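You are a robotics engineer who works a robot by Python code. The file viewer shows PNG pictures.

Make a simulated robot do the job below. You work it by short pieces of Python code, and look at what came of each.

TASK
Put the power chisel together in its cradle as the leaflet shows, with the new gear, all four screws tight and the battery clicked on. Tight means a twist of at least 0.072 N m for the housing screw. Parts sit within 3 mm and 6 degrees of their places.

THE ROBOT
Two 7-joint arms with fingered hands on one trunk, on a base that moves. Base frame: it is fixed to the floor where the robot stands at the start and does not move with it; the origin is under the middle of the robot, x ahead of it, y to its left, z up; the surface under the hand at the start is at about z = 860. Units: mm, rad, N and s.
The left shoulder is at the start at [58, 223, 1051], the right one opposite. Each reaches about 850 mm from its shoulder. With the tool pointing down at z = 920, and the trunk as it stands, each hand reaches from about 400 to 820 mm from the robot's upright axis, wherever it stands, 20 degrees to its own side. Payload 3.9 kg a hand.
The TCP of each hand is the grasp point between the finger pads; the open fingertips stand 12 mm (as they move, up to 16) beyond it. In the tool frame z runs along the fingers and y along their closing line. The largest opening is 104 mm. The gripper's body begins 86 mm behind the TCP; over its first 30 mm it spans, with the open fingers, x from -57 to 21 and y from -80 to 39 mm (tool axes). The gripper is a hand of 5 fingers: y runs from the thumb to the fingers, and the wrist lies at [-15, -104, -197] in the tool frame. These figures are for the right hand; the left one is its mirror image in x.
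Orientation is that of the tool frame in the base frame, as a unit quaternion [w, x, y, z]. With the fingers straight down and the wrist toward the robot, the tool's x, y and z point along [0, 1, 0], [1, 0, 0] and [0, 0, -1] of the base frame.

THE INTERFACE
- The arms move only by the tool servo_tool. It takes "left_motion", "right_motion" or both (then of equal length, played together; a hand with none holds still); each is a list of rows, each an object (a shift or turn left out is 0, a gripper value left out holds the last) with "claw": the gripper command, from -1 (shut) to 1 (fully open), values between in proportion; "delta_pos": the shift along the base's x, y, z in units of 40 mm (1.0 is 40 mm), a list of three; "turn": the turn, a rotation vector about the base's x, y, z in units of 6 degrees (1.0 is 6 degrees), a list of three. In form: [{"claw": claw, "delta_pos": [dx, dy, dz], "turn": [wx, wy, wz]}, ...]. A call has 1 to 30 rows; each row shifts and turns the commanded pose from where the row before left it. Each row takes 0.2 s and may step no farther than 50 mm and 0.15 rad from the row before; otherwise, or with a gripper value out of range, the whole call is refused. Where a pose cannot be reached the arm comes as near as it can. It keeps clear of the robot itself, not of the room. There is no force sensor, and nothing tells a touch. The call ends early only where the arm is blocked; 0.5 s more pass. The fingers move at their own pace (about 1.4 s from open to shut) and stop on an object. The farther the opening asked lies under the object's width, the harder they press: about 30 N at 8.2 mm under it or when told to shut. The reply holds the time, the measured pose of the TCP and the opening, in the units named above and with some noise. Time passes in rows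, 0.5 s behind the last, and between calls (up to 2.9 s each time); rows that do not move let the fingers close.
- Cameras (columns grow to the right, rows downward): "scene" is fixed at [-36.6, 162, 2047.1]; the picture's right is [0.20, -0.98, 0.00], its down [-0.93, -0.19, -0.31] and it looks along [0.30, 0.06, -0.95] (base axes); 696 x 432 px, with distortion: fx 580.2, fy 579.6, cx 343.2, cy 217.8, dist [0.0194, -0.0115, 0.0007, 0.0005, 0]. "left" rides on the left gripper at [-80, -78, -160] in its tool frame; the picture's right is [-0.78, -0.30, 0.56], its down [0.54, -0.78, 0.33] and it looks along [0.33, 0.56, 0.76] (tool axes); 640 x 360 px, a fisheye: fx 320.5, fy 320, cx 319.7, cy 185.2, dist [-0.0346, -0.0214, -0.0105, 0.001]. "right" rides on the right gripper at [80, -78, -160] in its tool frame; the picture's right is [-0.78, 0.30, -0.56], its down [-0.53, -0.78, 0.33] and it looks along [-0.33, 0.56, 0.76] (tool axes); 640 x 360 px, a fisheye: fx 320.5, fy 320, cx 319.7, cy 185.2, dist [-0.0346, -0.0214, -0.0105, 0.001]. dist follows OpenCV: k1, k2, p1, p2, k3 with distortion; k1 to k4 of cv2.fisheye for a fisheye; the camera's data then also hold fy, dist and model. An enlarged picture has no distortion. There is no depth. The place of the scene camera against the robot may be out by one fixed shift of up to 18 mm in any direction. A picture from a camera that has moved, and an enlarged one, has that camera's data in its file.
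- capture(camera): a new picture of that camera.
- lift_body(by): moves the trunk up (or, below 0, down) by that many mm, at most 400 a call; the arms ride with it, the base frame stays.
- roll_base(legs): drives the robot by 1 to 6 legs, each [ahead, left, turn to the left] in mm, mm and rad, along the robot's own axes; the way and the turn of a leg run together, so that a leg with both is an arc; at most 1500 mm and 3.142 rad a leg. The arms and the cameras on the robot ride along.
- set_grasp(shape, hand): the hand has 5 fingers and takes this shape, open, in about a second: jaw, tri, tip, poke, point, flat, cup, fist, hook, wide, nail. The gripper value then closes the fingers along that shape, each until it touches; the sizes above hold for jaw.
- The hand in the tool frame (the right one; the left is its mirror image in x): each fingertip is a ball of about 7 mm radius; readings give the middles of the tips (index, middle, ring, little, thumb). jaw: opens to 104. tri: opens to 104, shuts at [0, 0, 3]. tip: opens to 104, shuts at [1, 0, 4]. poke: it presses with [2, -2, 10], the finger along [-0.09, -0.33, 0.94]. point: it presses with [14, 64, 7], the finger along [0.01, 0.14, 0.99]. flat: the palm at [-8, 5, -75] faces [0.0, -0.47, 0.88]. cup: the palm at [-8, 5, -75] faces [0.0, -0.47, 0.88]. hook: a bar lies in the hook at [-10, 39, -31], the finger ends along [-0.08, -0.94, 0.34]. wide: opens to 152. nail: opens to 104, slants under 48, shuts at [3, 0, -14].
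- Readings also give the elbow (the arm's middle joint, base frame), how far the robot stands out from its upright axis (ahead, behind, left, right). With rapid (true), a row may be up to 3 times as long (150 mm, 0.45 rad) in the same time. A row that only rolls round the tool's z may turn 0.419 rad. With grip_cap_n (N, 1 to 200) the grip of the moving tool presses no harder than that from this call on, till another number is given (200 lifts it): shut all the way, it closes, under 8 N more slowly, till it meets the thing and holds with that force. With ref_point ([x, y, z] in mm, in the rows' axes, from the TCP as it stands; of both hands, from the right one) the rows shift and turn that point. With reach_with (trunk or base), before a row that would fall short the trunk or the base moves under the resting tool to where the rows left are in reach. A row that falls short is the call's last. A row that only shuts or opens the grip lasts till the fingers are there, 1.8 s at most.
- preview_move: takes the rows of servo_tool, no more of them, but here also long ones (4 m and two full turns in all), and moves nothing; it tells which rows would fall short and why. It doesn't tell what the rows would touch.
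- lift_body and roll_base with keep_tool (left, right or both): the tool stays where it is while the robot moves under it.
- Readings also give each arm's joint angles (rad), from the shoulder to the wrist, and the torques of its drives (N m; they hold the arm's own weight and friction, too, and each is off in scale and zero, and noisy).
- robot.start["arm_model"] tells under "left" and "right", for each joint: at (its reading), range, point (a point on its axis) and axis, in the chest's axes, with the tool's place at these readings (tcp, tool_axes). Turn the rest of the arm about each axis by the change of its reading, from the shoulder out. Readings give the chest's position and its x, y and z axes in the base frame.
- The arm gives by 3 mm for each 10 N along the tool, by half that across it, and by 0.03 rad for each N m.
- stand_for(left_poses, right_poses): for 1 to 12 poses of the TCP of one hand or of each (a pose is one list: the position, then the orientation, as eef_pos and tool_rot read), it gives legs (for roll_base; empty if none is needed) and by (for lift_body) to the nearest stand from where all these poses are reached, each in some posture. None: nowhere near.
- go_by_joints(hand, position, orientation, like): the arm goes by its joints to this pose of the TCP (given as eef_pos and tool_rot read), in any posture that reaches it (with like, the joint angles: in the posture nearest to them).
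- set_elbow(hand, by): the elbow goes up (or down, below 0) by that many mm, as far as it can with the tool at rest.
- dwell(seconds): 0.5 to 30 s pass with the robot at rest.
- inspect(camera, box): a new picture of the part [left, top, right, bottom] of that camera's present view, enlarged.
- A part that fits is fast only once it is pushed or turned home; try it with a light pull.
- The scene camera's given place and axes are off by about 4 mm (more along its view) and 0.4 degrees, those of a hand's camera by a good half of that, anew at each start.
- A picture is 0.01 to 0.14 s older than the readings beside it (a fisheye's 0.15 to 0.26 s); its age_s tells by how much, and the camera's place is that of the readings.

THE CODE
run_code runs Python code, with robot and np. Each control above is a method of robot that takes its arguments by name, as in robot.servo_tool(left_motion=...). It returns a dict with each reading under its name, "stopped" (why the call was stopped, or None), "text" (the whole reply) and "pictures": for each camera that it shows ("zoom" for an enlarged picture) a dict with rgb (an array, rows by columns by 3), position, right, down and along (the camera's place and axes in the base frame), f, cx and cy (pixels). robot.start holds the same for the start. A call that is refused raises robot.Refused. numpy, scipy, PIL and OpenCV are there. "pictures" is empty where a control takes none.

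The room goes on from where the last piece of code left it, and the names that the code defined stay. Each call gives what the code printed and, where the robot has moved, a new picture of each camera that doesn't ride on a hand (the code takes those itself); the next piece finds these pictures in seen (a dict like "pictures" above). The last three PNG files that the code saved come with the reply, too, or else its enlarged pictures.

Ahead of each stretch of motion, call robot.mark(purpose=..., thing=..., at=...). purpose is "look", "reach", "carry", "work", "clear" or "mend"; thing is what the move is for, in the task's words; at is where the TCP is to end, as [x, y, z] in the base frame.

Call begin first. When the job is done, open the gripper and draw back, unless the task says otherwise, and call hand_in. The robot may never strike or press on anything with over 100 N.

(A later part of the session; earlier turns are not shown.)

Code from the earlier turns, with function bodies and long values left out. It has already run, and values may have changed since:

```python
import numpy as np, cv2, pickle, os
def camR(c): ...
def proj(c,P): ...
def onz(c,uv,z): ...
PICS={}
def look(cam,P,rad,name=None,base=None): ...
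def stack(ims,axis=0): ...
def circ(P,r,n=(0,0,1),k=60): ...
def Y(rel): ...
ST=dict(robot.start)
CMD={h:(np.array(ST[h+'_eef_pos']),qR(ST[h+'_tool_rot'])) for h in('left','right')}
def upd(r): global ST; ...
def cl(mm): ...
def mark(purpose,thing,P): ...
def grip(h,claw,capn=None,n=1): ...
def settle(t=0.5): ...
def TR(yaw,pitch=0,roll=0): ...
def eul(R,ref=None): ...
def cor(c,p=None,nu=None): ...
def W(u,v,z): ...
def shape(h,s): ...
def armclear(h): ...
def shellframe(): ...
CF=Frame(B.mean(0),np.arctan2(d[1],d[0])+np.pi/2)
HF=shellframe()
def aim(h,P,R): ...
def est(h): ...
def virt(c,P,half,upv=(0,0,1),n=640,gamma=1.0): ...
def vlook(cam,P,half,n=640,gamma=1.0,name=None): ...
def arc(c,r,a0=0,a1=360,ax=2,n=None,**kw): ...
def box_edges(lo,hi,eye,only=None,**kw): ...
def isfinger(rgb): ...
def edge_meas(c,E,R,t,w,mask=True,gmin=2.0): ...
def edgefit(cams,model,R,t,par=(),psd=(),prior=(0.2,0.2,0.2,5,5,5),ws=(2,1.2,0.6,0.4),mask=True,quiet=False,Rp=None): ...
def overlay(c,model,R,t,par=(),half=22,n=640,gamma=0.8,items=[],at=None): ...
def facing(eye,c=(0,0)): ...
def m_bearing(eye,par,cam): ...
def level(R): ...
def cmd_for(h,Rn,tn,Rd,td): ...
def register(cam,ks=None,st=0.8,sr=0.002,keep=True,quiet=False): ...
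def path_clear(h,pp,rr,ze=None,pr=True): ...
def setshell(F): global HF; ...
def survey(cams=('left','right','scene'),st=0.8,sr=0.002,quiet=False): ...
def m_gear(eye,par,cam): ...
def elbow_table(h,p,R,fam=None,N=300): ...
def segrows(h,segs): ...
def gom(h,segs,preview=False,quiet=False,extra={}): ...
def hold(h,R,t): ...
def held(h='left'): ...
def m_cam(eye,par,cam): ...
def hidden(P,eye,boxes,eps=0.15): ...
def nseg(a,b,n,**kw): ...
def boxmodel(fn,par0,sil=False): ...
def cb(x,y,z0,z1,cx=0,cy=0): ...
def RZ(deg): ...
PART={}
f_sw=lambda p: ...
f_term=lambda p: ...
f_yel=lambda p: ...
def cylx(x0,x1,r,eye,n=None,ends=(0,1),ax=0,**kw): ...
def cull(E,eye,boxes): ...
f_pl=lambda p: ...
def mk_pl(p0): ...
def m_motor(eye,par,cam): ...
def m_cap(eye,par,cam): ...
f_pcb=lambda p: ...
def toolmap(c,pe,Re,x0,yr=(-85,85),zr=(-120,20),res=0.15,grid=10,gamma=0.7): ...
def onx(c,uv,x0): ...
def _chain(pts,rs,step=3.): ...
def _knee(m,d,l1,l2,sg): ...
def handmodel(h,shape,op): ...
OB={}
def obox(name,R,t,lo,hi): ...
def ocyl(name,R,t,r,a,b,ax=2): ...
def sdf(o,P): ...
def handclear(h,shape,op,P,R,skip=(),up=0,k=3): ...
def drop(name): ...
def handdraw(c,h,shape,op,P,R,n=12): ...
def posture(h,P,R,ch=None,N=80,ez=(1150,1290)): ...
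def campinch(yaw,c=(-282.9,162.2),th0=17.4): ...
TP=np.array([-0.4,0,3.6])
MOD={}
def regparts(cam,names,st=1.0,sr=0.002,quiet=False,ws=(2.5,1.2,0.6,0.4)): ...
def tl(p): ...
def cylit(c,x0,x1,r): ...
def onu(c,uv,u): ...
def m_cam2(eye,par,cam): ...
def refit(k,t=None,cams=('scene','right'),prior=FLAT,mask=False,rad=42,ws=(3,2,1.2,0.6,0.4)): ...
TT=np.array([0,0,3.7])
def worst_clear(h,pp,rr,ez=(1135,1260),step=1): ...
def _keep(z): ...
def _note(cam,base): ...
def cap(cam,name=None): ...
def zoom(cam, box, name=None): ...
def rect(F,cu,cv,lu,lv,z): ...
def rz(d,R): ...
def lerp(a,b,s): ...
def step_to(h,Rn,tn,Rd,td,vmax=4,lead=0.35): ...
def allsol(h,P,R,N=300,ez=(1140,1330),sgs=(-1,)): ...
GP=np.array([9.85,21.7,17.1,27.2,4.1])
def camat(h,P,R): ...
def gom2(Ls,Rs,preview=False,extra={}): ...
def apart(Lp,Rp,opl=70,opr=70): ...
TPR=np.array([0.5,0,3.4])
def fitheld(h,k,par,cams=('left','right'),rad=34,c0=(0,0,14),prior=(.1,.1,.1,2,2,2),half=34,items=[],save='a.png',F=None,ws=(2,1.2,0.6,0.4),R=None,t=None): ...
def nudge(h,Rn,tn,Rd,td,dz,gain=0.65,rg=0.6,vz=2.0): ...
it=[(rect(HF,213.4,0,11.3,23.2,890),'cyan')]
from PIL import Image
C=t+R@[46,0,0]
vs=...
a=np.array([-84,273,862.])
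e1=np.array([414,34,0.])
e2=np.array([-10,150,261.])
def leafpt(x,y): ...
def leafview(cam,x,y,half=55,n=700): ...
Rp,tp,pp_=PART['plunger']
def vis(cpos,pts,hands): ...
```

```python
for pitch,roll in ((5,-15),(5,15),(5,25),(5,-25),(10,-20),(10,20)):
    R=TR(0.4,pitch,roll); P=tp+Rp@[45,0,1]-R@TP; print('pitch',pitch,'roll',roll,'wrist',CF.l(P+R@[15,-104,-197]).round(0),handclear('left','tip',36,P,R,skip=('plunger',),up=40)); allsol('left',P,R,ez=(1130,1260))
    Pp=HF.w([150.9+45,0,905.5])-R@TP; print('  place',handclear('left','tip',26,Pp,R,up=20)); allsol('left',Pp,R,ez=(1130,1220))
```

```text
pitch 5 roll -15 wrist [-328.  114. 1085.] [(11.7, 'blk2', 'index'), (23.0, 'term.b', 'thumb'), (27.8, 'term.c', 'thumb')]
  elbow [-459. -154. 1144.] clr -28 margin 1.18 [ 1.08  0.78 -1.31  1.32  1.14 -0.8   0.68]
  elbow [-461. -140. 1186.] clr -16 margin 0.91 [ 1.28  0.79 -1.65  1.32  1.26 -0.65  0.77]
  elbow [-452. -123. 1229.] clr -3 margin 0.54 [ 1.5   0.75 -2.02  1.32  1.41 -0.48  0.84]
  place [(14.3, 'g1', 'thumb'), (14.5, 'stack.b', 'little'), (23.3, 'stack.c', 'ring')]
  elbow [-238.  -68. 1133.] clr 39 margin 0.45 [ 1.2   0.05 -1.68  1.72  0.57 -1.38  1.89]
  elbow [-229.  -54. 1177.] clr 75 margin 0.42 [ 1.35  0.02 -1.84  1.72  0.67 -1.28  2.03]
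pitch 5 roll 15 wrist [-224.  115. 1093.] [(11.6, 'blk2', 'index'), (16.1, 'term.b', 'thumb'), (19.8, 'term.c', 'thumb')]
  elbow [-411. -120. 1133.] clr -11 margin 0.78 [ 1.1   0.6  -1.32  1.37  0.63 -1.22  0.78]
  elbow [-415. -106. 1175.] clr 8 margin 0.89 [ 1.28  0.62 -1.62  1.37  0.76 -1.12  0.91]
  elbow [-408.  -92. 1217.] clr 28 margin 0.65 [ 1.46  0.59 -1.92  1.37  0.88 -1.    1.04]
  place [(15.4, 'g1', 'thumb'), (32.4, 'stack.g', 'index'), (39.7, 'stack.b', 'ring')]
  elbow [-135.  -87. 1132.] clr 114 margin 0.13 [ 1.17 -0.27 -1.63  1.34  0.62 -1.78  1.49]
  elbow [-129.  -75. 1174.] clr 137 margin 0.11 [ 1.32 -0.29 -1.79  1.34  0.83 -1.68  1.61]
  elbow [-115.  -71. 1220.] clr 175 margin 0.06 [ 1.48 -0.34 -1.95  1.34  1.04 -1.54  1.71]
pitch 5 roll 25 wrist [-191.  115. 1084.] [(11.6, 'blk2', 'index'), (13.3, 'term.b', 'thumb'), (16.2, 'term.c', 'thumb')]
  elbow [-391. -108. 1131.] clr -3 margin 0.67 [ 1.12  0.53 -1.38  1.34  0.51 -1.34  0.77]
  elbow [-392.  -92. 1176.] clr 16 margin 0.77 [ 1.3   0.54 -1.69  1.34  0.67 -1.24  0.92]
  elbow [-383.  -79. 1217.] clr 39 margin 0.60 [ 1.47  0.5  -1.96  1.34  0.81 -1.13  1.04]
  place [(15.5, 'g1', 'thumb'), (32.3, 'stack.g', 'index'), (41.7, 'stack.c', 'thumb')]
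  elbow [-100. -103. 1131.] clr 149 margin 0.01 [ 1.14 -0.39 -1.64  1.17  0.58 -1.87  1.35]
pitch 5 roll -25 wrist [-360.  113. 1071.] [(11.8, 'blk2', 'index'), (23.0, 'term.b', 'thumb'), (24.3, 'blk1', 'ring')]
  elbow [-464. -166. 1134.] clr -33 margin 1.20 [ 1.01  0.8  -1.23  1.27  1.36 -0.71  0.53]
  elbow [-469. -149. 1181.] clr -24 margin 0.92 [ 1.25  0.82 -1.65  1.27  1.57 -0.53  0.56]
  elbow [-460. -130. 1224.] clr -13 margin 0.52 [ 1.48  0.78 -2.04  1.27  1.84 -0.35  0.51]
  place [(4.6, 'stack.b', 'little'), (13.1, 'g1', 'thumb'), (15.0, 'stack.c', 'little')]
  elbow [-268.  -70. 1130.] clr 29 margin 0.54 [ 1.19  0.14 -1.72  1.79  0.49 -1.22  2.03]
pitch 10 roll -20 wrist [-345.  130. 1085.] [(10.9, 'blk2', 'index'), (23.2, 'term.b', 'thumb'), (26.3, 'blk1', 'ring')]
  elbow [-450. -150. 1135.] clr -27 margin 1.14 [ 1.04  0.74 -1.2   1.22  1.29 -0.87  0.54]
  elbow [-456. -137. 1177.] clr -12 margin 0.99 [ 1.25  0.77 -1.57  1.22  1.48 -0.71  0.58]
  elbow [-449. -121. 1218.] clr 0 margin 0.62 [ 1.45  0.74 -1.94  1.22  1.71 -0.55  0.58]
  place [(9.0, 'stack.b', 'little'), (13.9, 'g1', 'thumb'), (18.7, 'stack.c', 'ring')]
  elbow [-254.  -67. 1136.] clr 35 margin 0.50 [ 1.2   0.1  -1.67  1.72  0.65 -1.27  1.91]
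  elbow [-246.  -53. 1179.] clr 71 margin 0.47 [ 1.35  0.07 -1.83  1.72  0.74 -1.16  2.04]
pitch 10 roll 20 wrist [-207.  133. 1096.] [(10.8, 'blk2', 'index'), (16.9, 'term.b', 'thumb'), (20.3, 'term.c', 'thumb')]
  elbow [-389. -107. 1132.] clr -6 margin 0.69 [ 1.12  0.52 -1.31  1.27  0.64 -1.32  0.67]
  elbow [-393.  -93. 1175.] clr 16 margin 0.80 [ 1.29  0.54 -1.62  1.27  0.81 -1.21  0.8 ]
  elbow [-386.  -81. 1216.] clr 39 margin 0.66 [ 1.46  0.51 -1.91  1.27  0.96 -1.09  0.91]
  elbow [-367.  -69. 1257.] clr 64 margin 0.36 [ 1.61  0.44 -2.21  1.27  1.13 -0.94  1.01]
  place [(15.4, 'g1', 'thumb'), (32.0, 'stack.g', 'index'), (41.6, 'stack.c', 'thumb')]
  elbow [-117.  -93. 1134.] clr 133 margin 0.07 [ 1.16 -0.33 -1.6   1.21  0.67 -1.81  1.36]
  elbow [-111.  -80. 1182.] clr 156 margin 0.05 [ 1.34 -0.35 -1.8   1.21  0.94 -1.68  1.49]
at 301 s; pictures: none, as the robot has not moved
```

```python
RL=TR(0.4,8,6); PLp=HF.w([150.9+45,0,915])-RL@TP
pts=[HF.w([u,v,908.5]) for u in(165,175,208.5,218.5) for v in(-7,7)]+[HF.w([151,0,915]),HF.w([243,0,915])]
for (u,v,z,yw) in ((179,135,975,100),(215,110,975,100),(225,95,975,95),(230,100,965,105),(240,60,970,80),(230,30,975,70),(250,0,975,60)):
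    R=Y(yw); P=W(u,v,z); c=camat('right',P,R)
    print((u,v,z,yw),'cam',CF.l(c['position']).round(0),'uv',proj(c,HF.w([[151,0,905],[243,0,905],[0,32,892],[0,-32,892]])).round(0).tolist(),vis(c['position'],pts,[('left','tip',10,PLp,RL),('right','tip',31,P,R)]))
    apart(([PLp],[RL]),([P],[R]),26,31); allsol('right',P,R,ez=(1120,1200))
```

```text
(179, 135, 975, 100) cam [ 270.   70. 1135.] uv [[212.0, 83.0], [140.0, 143.0], [304.0, 51.0], [269.0, 20.0]] [-2. -4.  4.  3.  8.  6. 10. 10. -5. 10.]
hands apart [63.]
  elbow [ 367. -118. 1121.] clr 172 margin 0.38 [ 1.04  0.57 -0.79  1.16  1.59 -1.63 -1.3 ]
  elbow [ 392. -113. 1171.] clr 172 margin 0.58 [ 1.23  0.67 -1.21  1.16  1.89 -1.43 -1.34]
(215, 110, 975, 100) cam [ 306.   45. 1135.] uv [[252.0, 82.0], [190.0, 136.0], [330.0, 54.0], [296.0, 23.0]] [ 4.  1.  3.  3.  8.  6. 10. 10. -7. 10.]
hands apart [49.]
  elbow [ 412. -142. 1140.] clr 197 margin 0.45 [ 1.06  0.74 -0.93  1.27  1.75 -1.55 -1.32]
  elbow [ 429. -137. 1199.] clr 197 margin 0.67 [ 1.33  0.82 -1.42  1.27  2.05 -1.34 -1.39]
(225, 95, 975, 95) cam [ 310.   22. 1135.] uv [[255.0, 83.0], [201.0, 144.0], [326.0, 48.0], [290.0, 19.0]] [ 0.  2.  1.  4.  8.  6. 10. 10. -5. 10.]
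hands apart [44.]
  elbow [ 424. -164. 1122.] clr 210 margin 0.45 [ 0.94  0.78 -0.78  1.39  1.69 -1.56 -1.21]
  elbow [ 443. -161. 1168.] clr 210 margin 0.63 [ 1.14  0.87 -1.14  1.39  1.89 -1.38 -1.25]
(230, 100, 965, 105) cam [ 326.   43. 1125.] uv [[286.0, 81.0], [224.0, 125.0], [358.0, 63.0], [327.0, 30.0]] [ 4.  4.  2.  2.  8.  6. 10. 10. -6. 10.]
hands apart [45.]
  elbow [ 417. -147. 1140.] clr 202 margin 0.42 [ 1.05  0.76 -0.95  1.26  1.78 -1.59 -1.43]
(240, 60, 970, 80) cam [ 303.  -32. 1130.] uv [[252.0, 82.0], [220.0, 159.0], [303.0, 27.0], [263.0, 4.0]] [-8.  2. -5.  5.  8.  6. 10. 10. -9. 10.]
hands apart [37.]
  elbow [ 470. -218. 1134.] clr 233 margin 0.70 [ 0.83  0.99 -0.8   1.65  1.71 -1.31 -0.94]
  elbow [ 483. -213. 1178.] clr 233 margin 0.86 [ 1.07  1.07 -1.16  1.65  1.86 -1.15 -0.98]
(230, 30, 975, 70) cam [ 276.  -72. 1135.] uv [[249.0, 99.0], [236.0, 189.0], [285.0, 27.0], [241.0, 8.0]] [-17. -16. -15. -14.  -7.  -6.  -5.  -4. -20.   1.]
hands apart [22.]
  elbow [ 485. -251. 1131.] clr 257 margin 0.65 [ 0.67  1.07 -0.68  1.87  1.6  -1.21 -0.67]
  elbow [ 498. -246. 1171.] clr 257 margin 0.65 [ 0.9   1.16 -1.    1.87  1.7  -1.06 -0.68]
(250, 0, 975, 60) cam [ 278. -108. 1135.] uv [[253.0, 86.0], [257.0, 173.0], [270.0, 11.0], [226.0, -2.0]] [ 1. -8. -4. -6.  6.  3.  8.  5.  2.  9.]
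hands apart [15.]
  elbow [ 509. -296. 1153.] clr 280 margin 0.49 [ 0.49  1.22 -0.58  2.02  1.55 -1.07 -0.49]
  elbow [ 518. -289. 1198.] clr 280 margin 0.49 [ 0.85  1.32 -1.02  2.02  1.64 -0.91 -0.49]
at 301 s; pictures: none, as the robot has not moved
```

```python
pc,Rc=CMD['right']; PO=W(215,110,975); RO=Y(100)
segs=[([(pc+[0,0,14],Rc)],dict(n=1,ease=False)),([(pc+[0,0,45]+CF.R@[6,8,0],Y(12)),(W(190,65,972),Y(60)),(PO,RO)],dict(vmax=30,wmax=0.14))]
pp,rr=gom('right',segs,preview=True); path_clear('right',pp,rr)
apart(([CMD['left'][0]]*len(pp),[CMD['left'][1]]*len(pp)),(pp,rr),65,31)
mark('clear','second brass guide',PO)
grip('right',cl(32))
gom('right',segs); settle(); survey()
Rg,tg=fitheld('right','g2',GP,items=it,c0=(0,0,16),half=22,R=HF.R,t=HF.w([213.5,-0.2,881.3]),prior=(.03,.03,.05,1,1,1),ws=(1.2,0.6,0.4))
```

```text
15 rows: every row is in reach
clr [245. 249. 251. 252. 248. 243. 237. 231. 224. 219. 215. 211. 207. 204. 199. 197.] 
margin [0.25 0.23 0.22 0.22 0.26 0.31 0.38 0.46 0.56 0.66 0.76 0.87 0.87 0.81 0.73 0.69] 
elbow z [1143. 1149. 1160. 1178. 1190. 1199. 1208. 1214. 1218. 1218. 1216. 1213. 1210. 1207. 1206. 1205.] 
q end [ 1.36  0.82 -1.47  1.27  2.09 -1.32 -1.4 ]
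hands apart [178. 177. 175. 171. 167. 165. 164. 164. 165. 165. 167. 169. 173. 177. 180. 182.]
right t 302.2 uvz [145.72  -0.61 907.2 ] yaw -0.77 err [-1.39 -0.09  0.29] [0.06 0.24 0.17] open 32.0 tip stopped None
   q [ 1.02  0.93 -1.55  2.27  0.38 -1.35  1.5 ] tau [ 9.56  3.89  5.06  2.48 -0.9   0.05  0.15] elbow [ 453. -191. 1148.]
   tips [[-0.3, 22.8, 3.9], [-7.5, -4.1, -48.7], [-24.3, -6.6, -57.3], [-36.9, -8.2, -63.7], [0.4, -23.5, 3.2]]
right t 305.7 uvz [214.86 110.73 975.3 ] yaw 99.92 err [-0.14  0.73  0.3 ] [ 0.11  0.12 -0.08] open 31.9 tip stopped None
   q [ 1.36  0.83 -1.46  1.28  2.08 -1.33 -1.4 ] tau [15.18  2.85  5.96  0.74  0.6   0.12  0.24] elbow [ 432. -139. 1203.]
   tips [[-0.3, 22.8, 3.9], [-8.4, -3.7, -47.5], [-25.9, -7.0, -55.2], [-35.0, -9.0, -62.9], [0.4, -23.5, 3.2]]
  left true [-73.16 135.65 984.8 ] yaw -85.18 true-cmd [ 1.84  0.65 -0.2 ] boltBL 0.08 boltFL 0.08 cHn 0.06 cHf 0.04 cFn 0.03 cFf 0.05
  right true [215.94 110.18 974.84] yaw 100.03 true-cmd [ 0.94  0.18 -0.16] boltBR 0.03 boltFR 0.01 cHn 0.03 cHf 0.02 cFn 0.02 cFf 0.01
  shell [-66.12  -0.34] -0.038 deg cHn 0.04 cHf 0.04 cFn 0.03 cFf 0.03
fit [146.17  -0.86 881.81] ypr [0.26 1.93 0.04] par [ 9.85 21.7  17.1  27.2   4.1 ] sd [0.17 0.28 0.25] [0.08 0.06 0.05 0.01 0.01 0.01 0.01 0.01] inliers ['134/252', '160/256']
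   expected [213.5  -0.2 881.3] [0. 0. 0.] -> found [212.29  -0.38 881.81] [0.3  1.93 0.04]
at 306 s; pictures: scene, a.png
```

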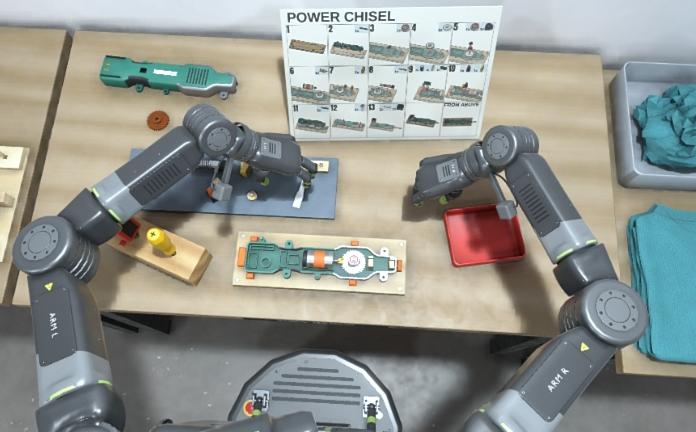

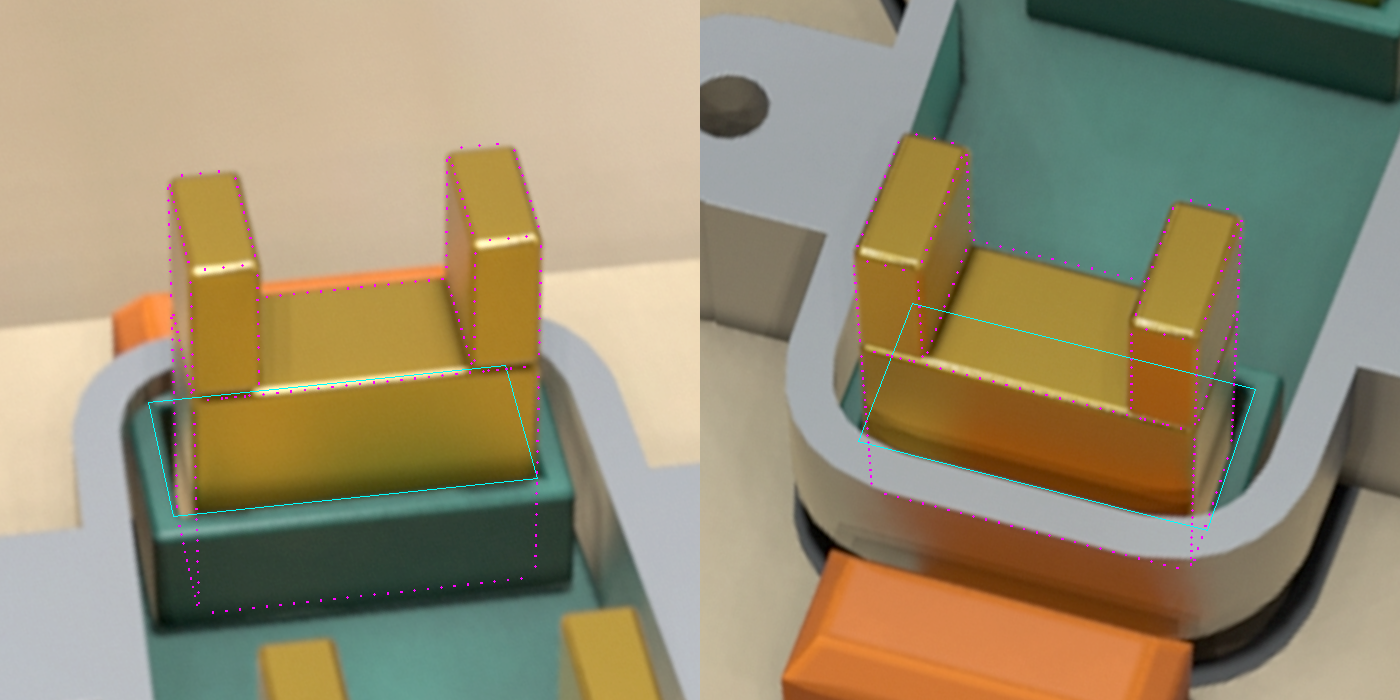

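```python
def m_gtop(eye,par,cam):
    out=[]
    for e in MOD['g2'](eye,par,cam):
        ok=e['P'][:,2]>12
        if ok.sum()>1: out.append({k:(v[ok] if k in('P','T','N') else v) for k,v in e.items()})
    return out
for k,t0 in (('g1',HF.w([169.9,0.4,881.5])),('g2',HF.w([213.1,-0.4,881.6]))):
    cs=[cor(look(c,t0+[0,0,18],26)) for c in('left','right')]
    Ra,ta,_=edgefit(cs,MOD['g2'],HF.R,t0,GP,psd=[.01]*5,prior=(.01,.01,.05,1,1,1),ws=(1.2,0.6,0.4))
    print(k,HF.l(ta),eul(Ra,HF.R),'top',HF.l(ta+Ra@[0,0,27.2])); PART[k]=(Ra,ta,GP)
obox('g2',PART['g2'][0],PART['g2'][1],[-5,-11,0],[5,11,27.2])
# left path
Ppl=tp+Rp@[45,0,0.8]-RL@TP
segsL=[([(W(-150,165,985),TR(-55,3,2)),(Ppl+[0,0,62]+CF.R@[10,-4,0],TR(-5,8,6)),(Ppl+[0,0,40],RL)],dict(vmax=30,wmax=0.13,claw=(cl(36),0,0.6)))]
pp,rr=gom('left',segsL,preview=True); path_clear('left',pp,rr); print(worst_clear('left',pp,rr,ez=(1200,1300)))
print([handclear('left','tip',70,p,R,k=1)[0] for p,R in zip(pp,rr)])
```

```text
fit [103.38   0.04 881.72] ypr [0.04 0.06 0.2 ] par [ 9.85 21.7  17.1  27.2   4.1 ] sd [0.19 0.31 0.29] [0.11 0.07 0.05 0.01 0.01 0.01 0.01 0.01] inliers ['134/238', '105/201']
g1 [169.5    0.49 881.72] [0.08 0.06 0.2 ] top [169.52   0.4  908.92]
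fit [146.81  -0.8  881.74] ypr [0.03 0.13 0.21] par [ 9.85 21.7  17.1  27.2   4.1 ] sd [0.15 0.32 0.25] [0.11 0.05 0.05 0.01 0.01 0.01 0.01 0.01] inliers ['155/249', '144/257']
g2 [212.93  -0.32 881.74] [0.06 0.13 0.21] top [212.99  -0.42 908.94]
13 rows: every row is in reach
clr [53. 56. 59. 62. 65. 68. 70. 70. 68. 66. 61. 56. 44. 37.] 
margin [0.9  0.93 0.98 1.02 1.05 1.03 1.02 1.01 1.01 1.   0.96 0.92 0.91 0.92] 
elbow z [1183. 1185. 1190. 1195. 1200. 1205. 1209. 1211. 1212. 1212. 1211. 1208. 1202. 1198.] 
q end [ 1.37  0.69 -1.59  1.39  0.99 -1.09  0.82]
worst clr [83. 74. 69. 90. 70. 74. 78. 76. 71. 61. 67. 54. 47. 42.]
[83.12 74.29 68.76 89.89 69.52 73.98 77.76 75.62 71.11 61.2  67.13 54.39 46.54 41.84]
[(95.0, 'peg', 'thumb'), (92.9, 'peg', 'thumb'), (88.8, 'yellow', 'thumb'), (84.6, 'term.c', 'thumb'), (74.6, 'switch.k', 'thumb'), (67.0, 'switch.k', 'thumb'), (60.9, 'switch.k', 'thumb'), (55.5, 'switch.k', 'thumb'), (49.8, 'switch.k', 'thumb'), (44.1, 'switch.k', 'thumb'), (39.0, 'switch.k', 'thumb'), (35.0, 'switch.k', 'thumb'), (28.9, 'switch.k', 'thumb'), (26.7, 'switch.k', 'thumb')]
at 306 s; pictures: scene, 2370_zoom.png, 2372_zoom.png, 2374_zoom.png
```

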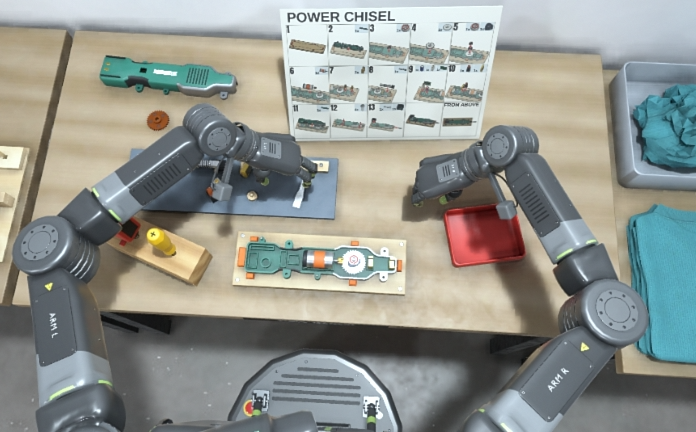

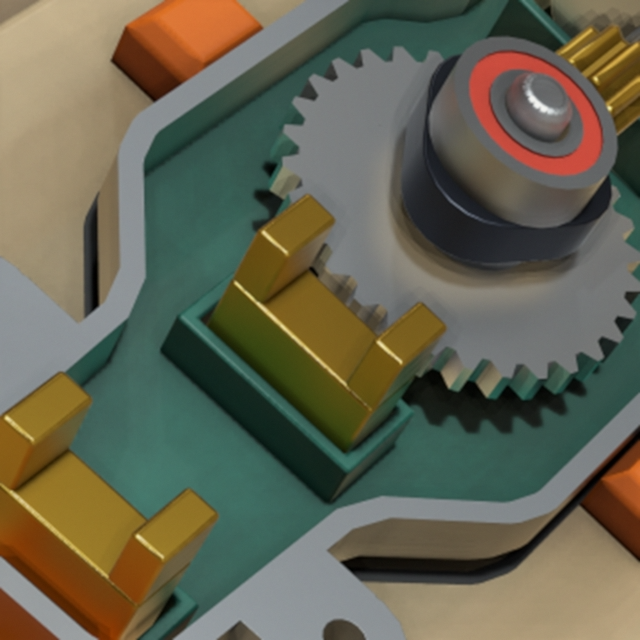

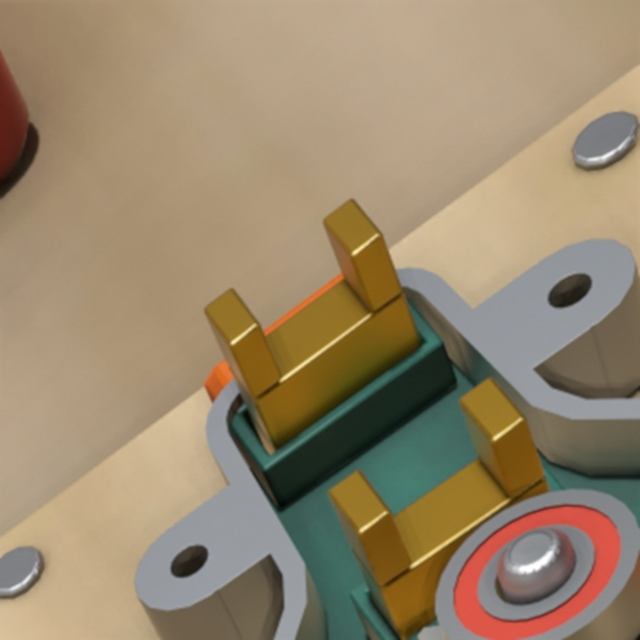

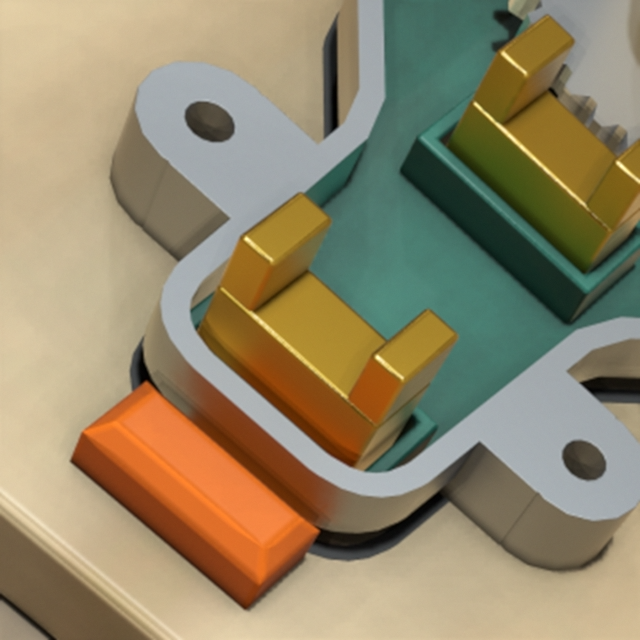

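```python
mark('reach','plunger',Ppl)
shape('left','tip')
gom('left',segsL); settle(); print('arm clear',armclear('left'))
regparts('left',['term','switch','cap','pcb','yellow'])
Rp,tp,pp_=PART['plunger']
a=vlook('left',tp+Rp@[46,0,0],55,n=900); Image.fromarray(a['rgb']).save('a.png')
Image.fromarray(cap('left')['rgb']).save('b.png')
```

```text
left t 310.1 uvz [-262.21  202.76  929.6 ] yaw 0.19 err [-0.15  0.69 -0.68] [-0.37 -0.17 -0.18] open 34.7 tip stopped None
   q [ 1.36  0.68 -1.59  1.38  0.99 -1.09  0.82] tau [16.49  1.32  5.41  0.84 -0.56  0.08  0.02] elbow [-434. -111. 1199.]
   tips [[0.2, 25.1, 4.7], [9.1, -3.8, -47.6], [24.8, -7.7, -55.0], [36.9, -8.3, -61.2], [0.2, -25.6, 3.3]]
arm clear 38.4231095397416
  left true [-262.72  203.03  929.37] yaw 0.23 true-cmd [-0.66  0.97 -0.92] term 260/332 switch 186/313 cap 103/128 pcb 166/220 yellow 140/237
at 311 s; pictures: scene, a.png, b.png
```

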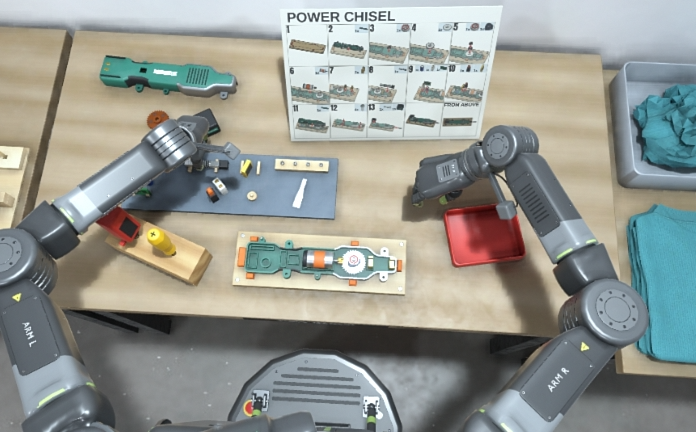

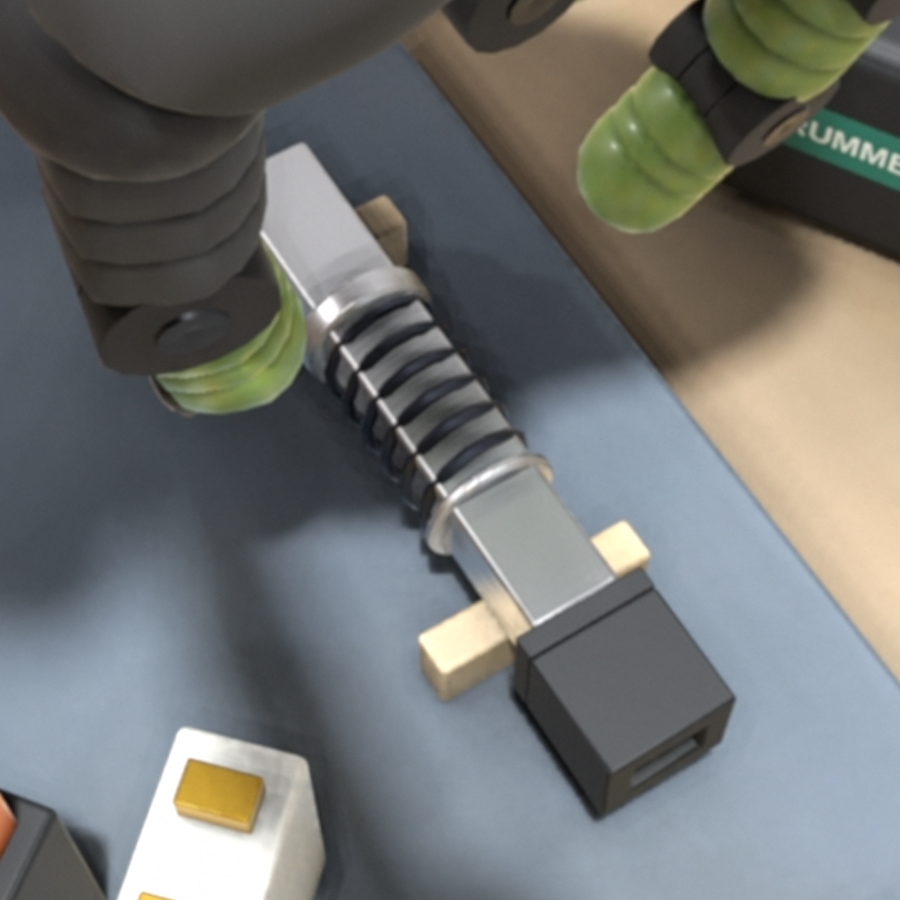

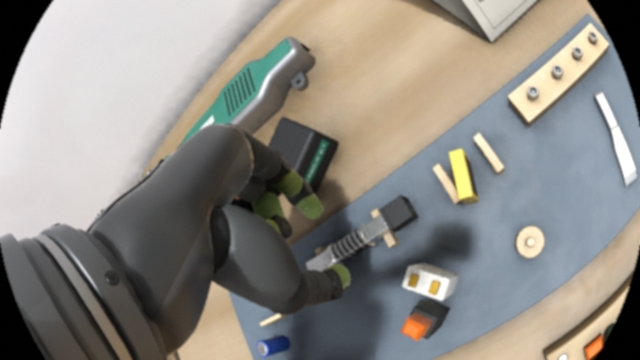

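```python
Cc=tp+Rp@[46,0,0]
cs=[cor(look('left',Cc,58,'L40pl')),cor(look('scene',Cc,60)),cor(look('right',Cc,60))]
Rp,tp,pp_=edgefit(cs,MOD['plunger'],Rp,tp,pp_,psd=[.3]*6,prior=(.01,.01,.05,1,1,1),ws=(1.2,0.6,0.4)); PART['plunger']=(Rp,tp,pp_)
def cylit2(R,t,x,r): return (t+circ(np.zeros(3),r,np.array([1.,0,0]))@R.T+R@[x,0,0],'cyan')
its=[cylit2(Rp,tp,x,9) for x in(24.5,28.5,57,58.5)]
stack([overlay(cs[0],MOD['plunger'],Rp,tp,pp_,half=28,n=700,at=tp+Rp@[40,0,0],items=its),overlay(cs[1],MOD['plunger'],Rp,tp,pp_,half=50,n=700,at=Cc,items=its)],1).save('a.png')
E=tp+Rp@[pp_[5],0,0]
def faceview(c,R,E,half=12,n=600):
    g=np.linspace(-half,half,n); G=E+g[None,:,None]*R[:,1]-g[:,None,None]*R[:,2]; uv=proj(c,G).astype(np.float32)
    return Image.fromarray(((cv2.remap(c['rgb'],uv[...,0],uv[...,1],cv2.INTER_CUBIC)/255.)**0.6*255).astype(np.uint8))
stack([faceview(cor(look(c,E,18)),Rp,E) for c in('left','right')],1).save('b.png')
look('left',W(-300,415,885),110,'L40us'); look('left',W(-275,295,885),50,'L40bat')
stack([Image.fromarray(virt(cor(PICS['L40us']),W(-300,415,885),100,n=700)['rgb']),Image.fromarray(virt(cor(PICS['L40bat']),W(-275,295,885),50,n=700,gamma=0.6)['rgb'])],1).save('c.png')
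```

```text
fit [-306.94  201.31  886.59] ypr [0.37 0.29 0.25] par [11.8  11.85 73.67 16.62 14.35 92.72] sd [0.25 0.1  0.05] [0.1  0.06 0.14 0.07 0.19 0.11 0.07 0.14 0.11] inliers ['172/254', '160/271', '59/218']
at 311 s; pictures: a.png, b.png, c.png
```

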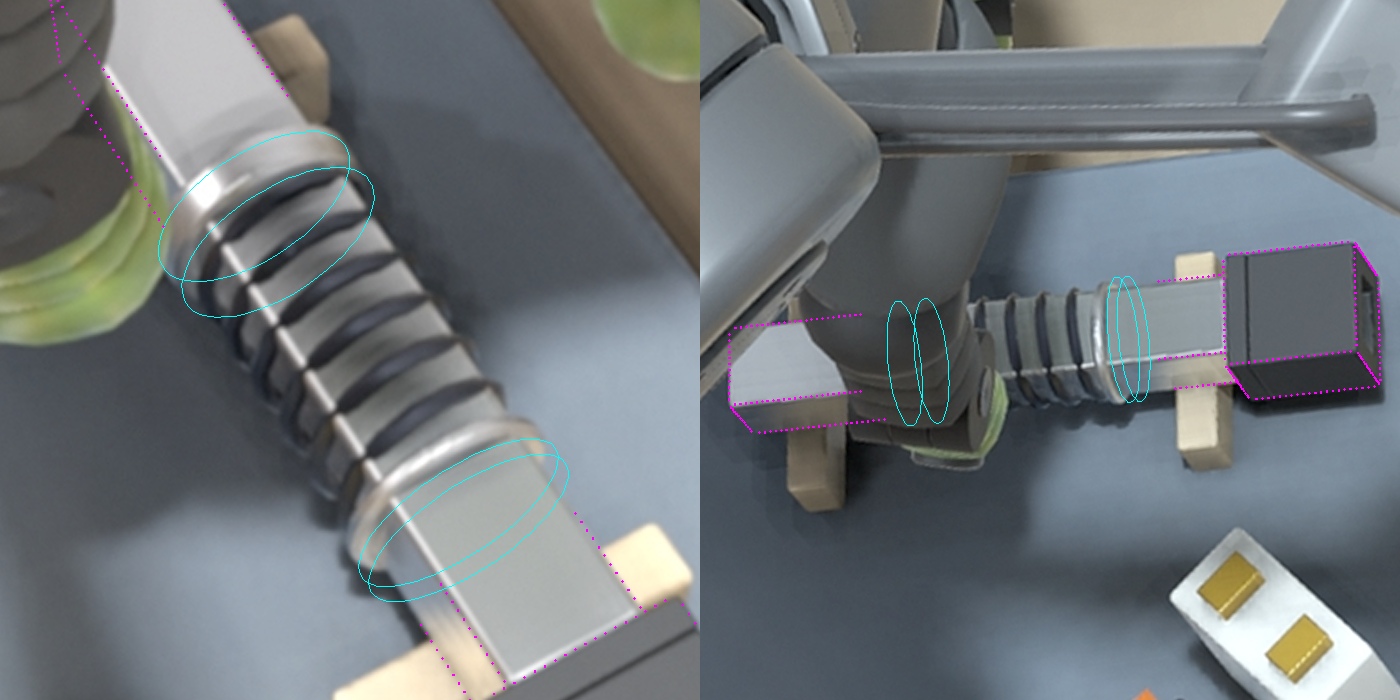

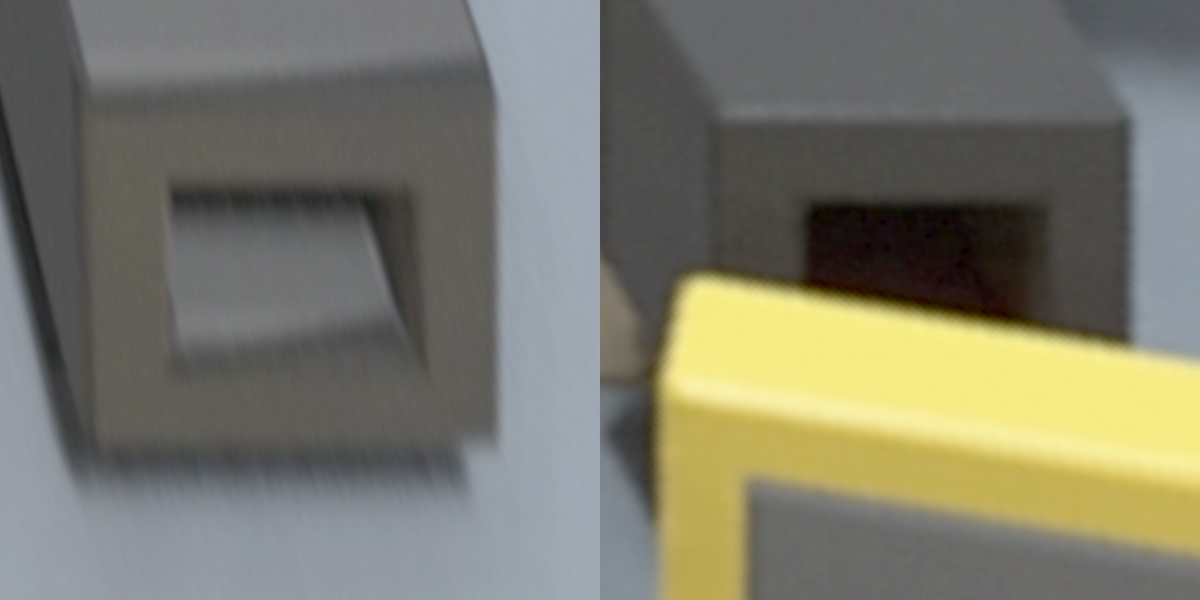

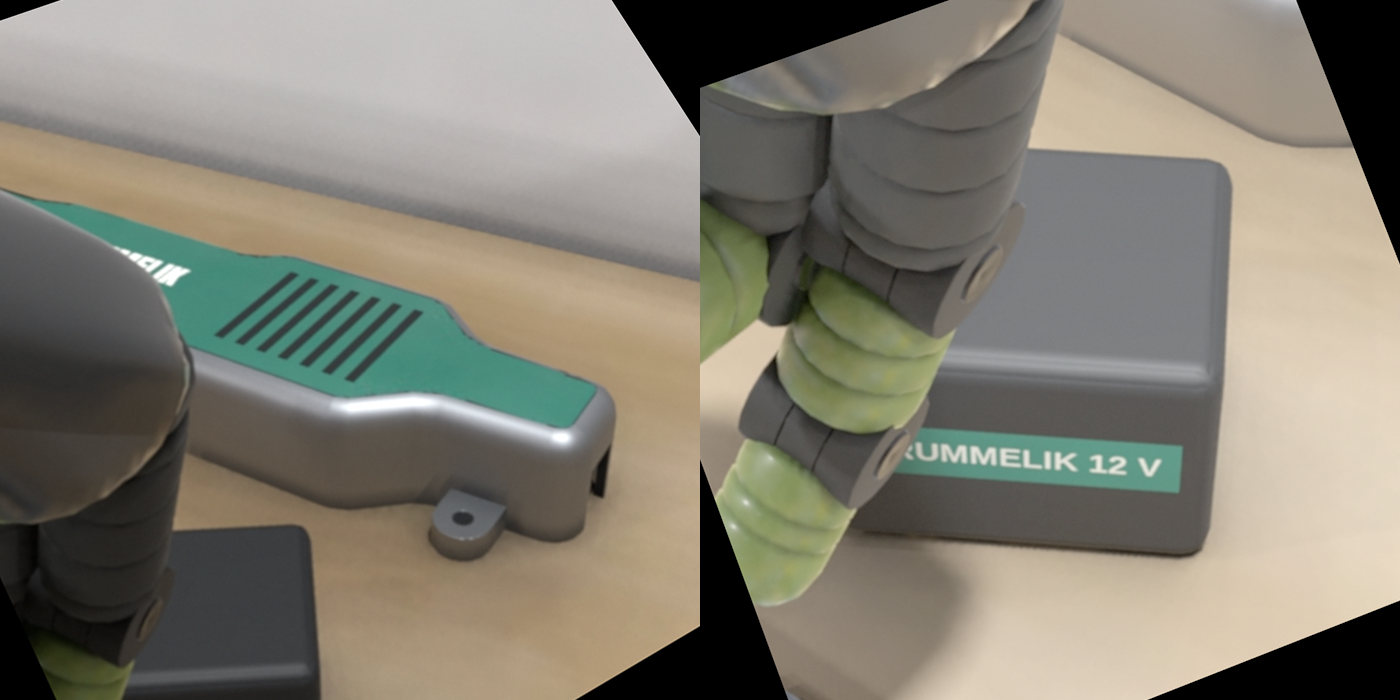

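```python
cL=cs[0]
its=[cylit2(Rp,tp,x,8.8) for x in(23.5,26.5,55.0,56.5)]
stack([overlay(cL,MOD['plunger'],Rp,tp,pp_,half=14,n=700,at=tp+Rp@[25,0,0],items=its),overlay(cL,MOD['plunger'],Rp,tp,pp_,half=14,n=700,at=tp+Rp@[56,0,0],items=its)],1).save('a.png')
v=virt(cor(PICS['L40bat']),W(-275,295,885),50,n=700)
b0=onz(v,np.array([505,556.]),859.7); b1=onz(v,np.array([165,535.]),859.7); print(CF.l(b0),CF.l(b1),np.degrees(np.arctan2(*(CF.l(b0)-CF.l(b1))[[1,0]])))
cS=cor(look('scene',W(-275,295,885),60,'S40bat')); cR=cor(look('right',W(-275,295,885),60,'R40bat'))
stack([Image.fromarray(virt(c,W(-275,295,885),55,n=700,gamma=0.6,upv=(0,0,1) if c['cam']!='scene' else CF.R[:,1])['rgb']) for c in(cS,cR)],1).save('b.png')
```

```text
[-246.15  294.05  859.7 ] [-288.78  267.69  859.7 ] 31.73683583308529
at 311 s; pictures: a.png, b.png
```

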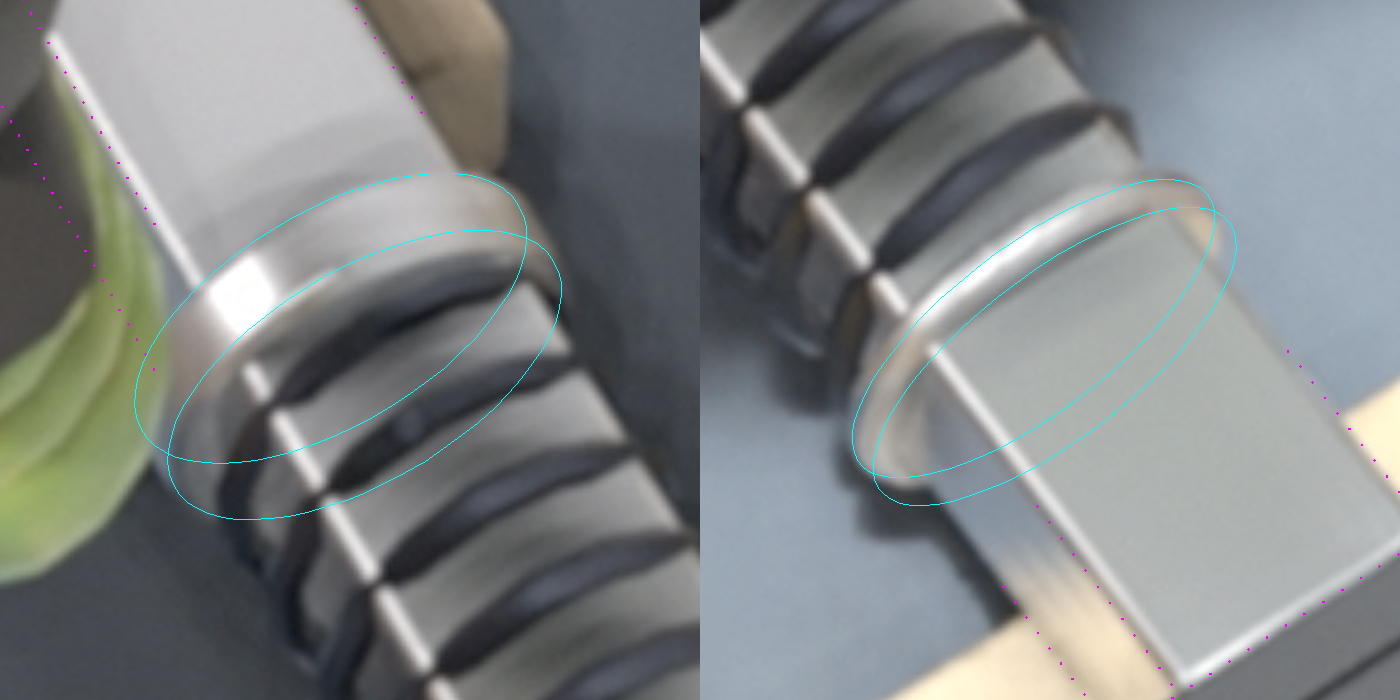

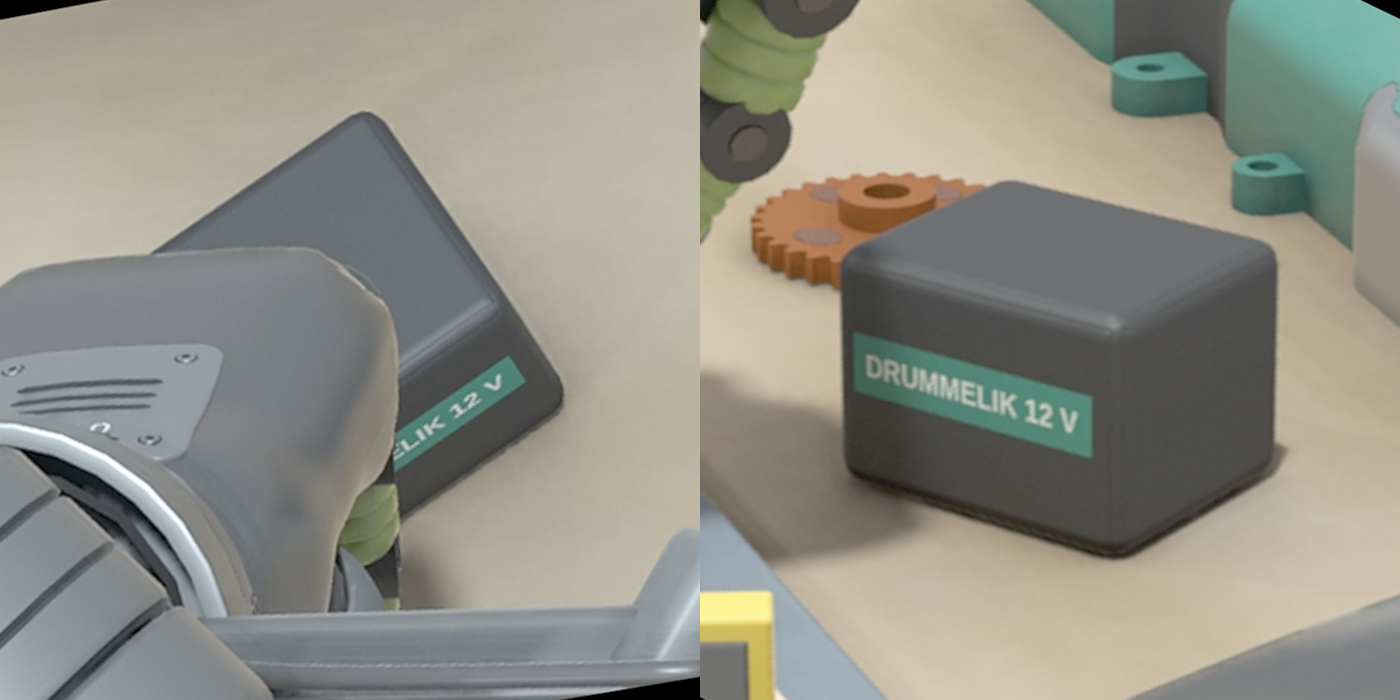

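```python
f_bat=lambda p:[cb(p[0],p[1],0,p[2])]
MOD['bat']=boxmodel(f_bat,[52,41,39])
Rb=RZ(31.7); tb=W(-246.15,294.05,860.5)+Rb@[-25,20,0]
Rb,tb,pb=edgefit([cor(PICS['L40bat']),cS,cR],MOD['bat'],Rb,tb,[52,41,39],psd=[4,4,4],prior=(.005,.005,.05,3,3,.7),ws=(4,3,2,1.2,0.6)); PART['bat']=(Rb,tb,pb)
stack([overlay(c,MOD['bat'],Rb,tb,pb,half=45,n=460,at=tb+[0,0,20],gamma=0.6) for c in(cor(PICS['L40bat']),cS,cR)],1).save('a.png')
obox('bat',Rb,tb,[-pb[0]/2-1,-pb[1]/2-1,0],[pb[0]/2+1,pb[1]/2+1,pb[2]+1])
RL=TR(eul(Rp)[0],8,6); Ppl=tp+Rp@[44,0,0.3]-RL@TP
print(handclear('left','tip',35,Ppl,RL,skip=('plunger',),up=40,k=4))
P1,R1=aim('left',Ppl,RL); pp,rr=gom('left',[([(P1+[0,0,20],R1),(P1,R1)],dict(vmax=12))],preview=True); path_clear('left',pp,rr);
```

```text
fit [-278.89  298.34  860.56] ypr [30.4  -0.1   0.69] par [52.98 43.62 39.49] sd [0.08 0.1  0.11] [0.07 0.05 0.06 0.07 0.06 0.06] inliers ['62/260', '156/226', '196/418']
[(11.6, 'blk2', 'index'), (20.7, 'term.b', 'thumb'), (24.6, 'term.c', 'thumb'), (26.1, 'bat', 'index')]
5 rows: every row is in reach
clr [37. 33. 26. 18. 10.  7.] 
margin [0.92 0.93 0.95 0.96 0.96 0.96] 
elbow z [1199. 1196. 1192. 1187. 1182. 1181.] 
q end [ 1.3   0.66 -1.61  1.33  0.94 -1.02  0.85]
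at 311 s; pictures: scene, a.png
```

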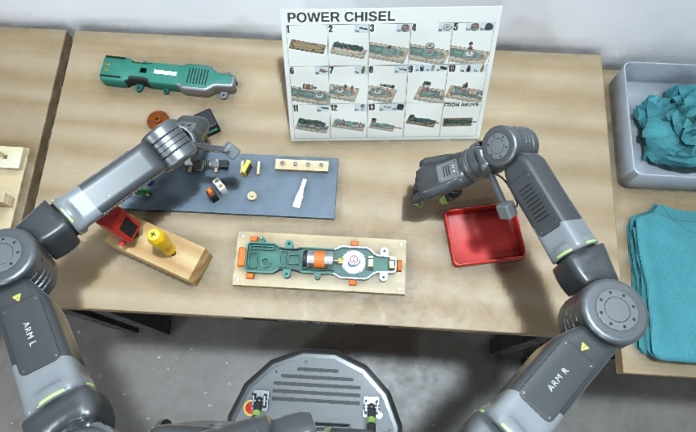

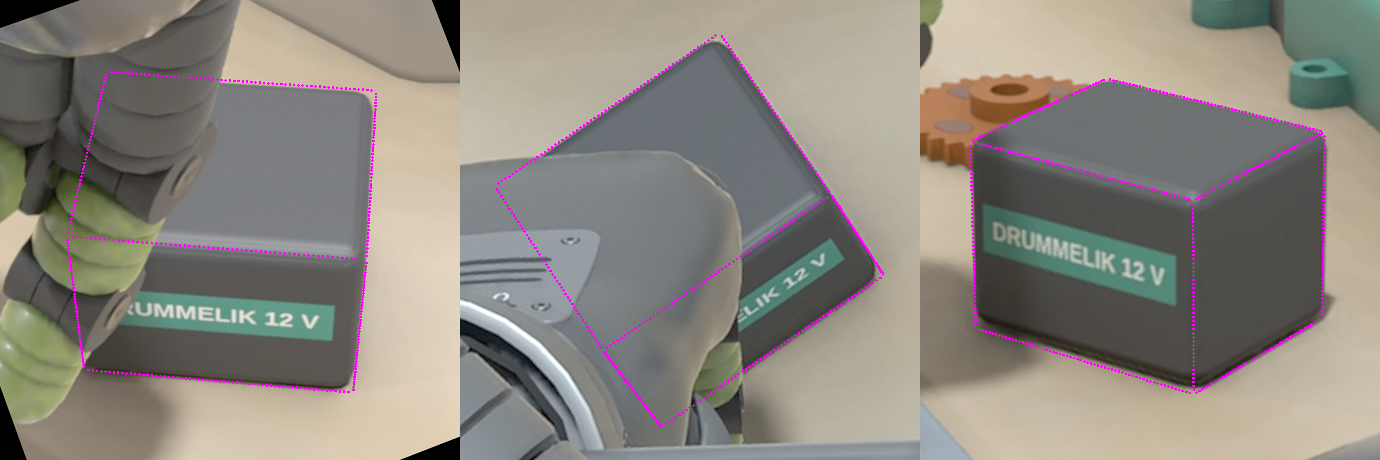

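```python
mark('reach','plunger',Ppl)
r=upd(robot.set_elbow(hand='left',by=60)); print(r['stopped'],CF.l(ST['left_elbow']))
RL=TR(eul(Rp)[0],8,6); Ppl=tp+Rp@[45,0,0.3]-RL@TP; P1,R1=aim('left',Ppl,RL)
segs=[([(P1+[0,0,20],R1),(P1,R1)],dict(vmax=14))]
pp,rr=gom('left',segs,preview=True); o=path_clear('left',pp,rr)
if o[:,0].min()>20:
    gom('left',segs); settle(); print('arm clear',armclear('left')); regparts('left',['term','switch','cap','pcb','yellow','plunger'])
    pe,Re=est('left'); tips=[pe+Re@np.array(t) for t in ST['left_fingertips']]; print([Rp.T@(tips[i]-tp) for i in(0,4)])
    Image.fromarray(vlook('left',tp+Rp@[46,0,0],45,n=800)['rgb']).save('a.png')
```

```text
None [-427.34  -98.81 1256.  ]
4 rows: every row is in reach
clr [59. 54. 44. 34. 31.] 
margin [0.57 0.57 0.56 0.56 0.56] 
elbow z [1255. 1251. 1244. 1237. 1235.] 
q end [ 1.53  0.61 -2.01  1.34  1.11 -0.84  0.99]
left t 313.1 uvz [-263.22  202.09  891.7 ] yaw 0.11 err [-1.9   0.95  0.53] [-0.25 -0.03 -0.44] open 34.7 tip stopped None
   q [ 1.52  0.61 -1.99  1.33  1.11 -0.85  0.97] tau [16.8   0.33  4.94 -1.03 -0.43  0.16 -0.01] elbow [-420.  -99. 1233.]
   tips [[0.2, 25.1, 4.7], [9.1, -3.8, -47.6], [24.8, -7.7, -55.0], [36.9, -8.3, -61.2], [0.2, -25.6, 3.3]]
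arm clear 30.734798030436977
  left true [-261.94  202.52  890.37] yaw 0.20 true-cmd [-0.63  1.38 -0.81] term 241/333 switch 183/304 cap 107/128 pcb 99/120 yellow 167/237 plunger 128/204
[array([44.41, 25.1 , -4.23]), array([ 44.36, -24.87,   4.46])]
at 314 s; pictures: scene, a.png
```

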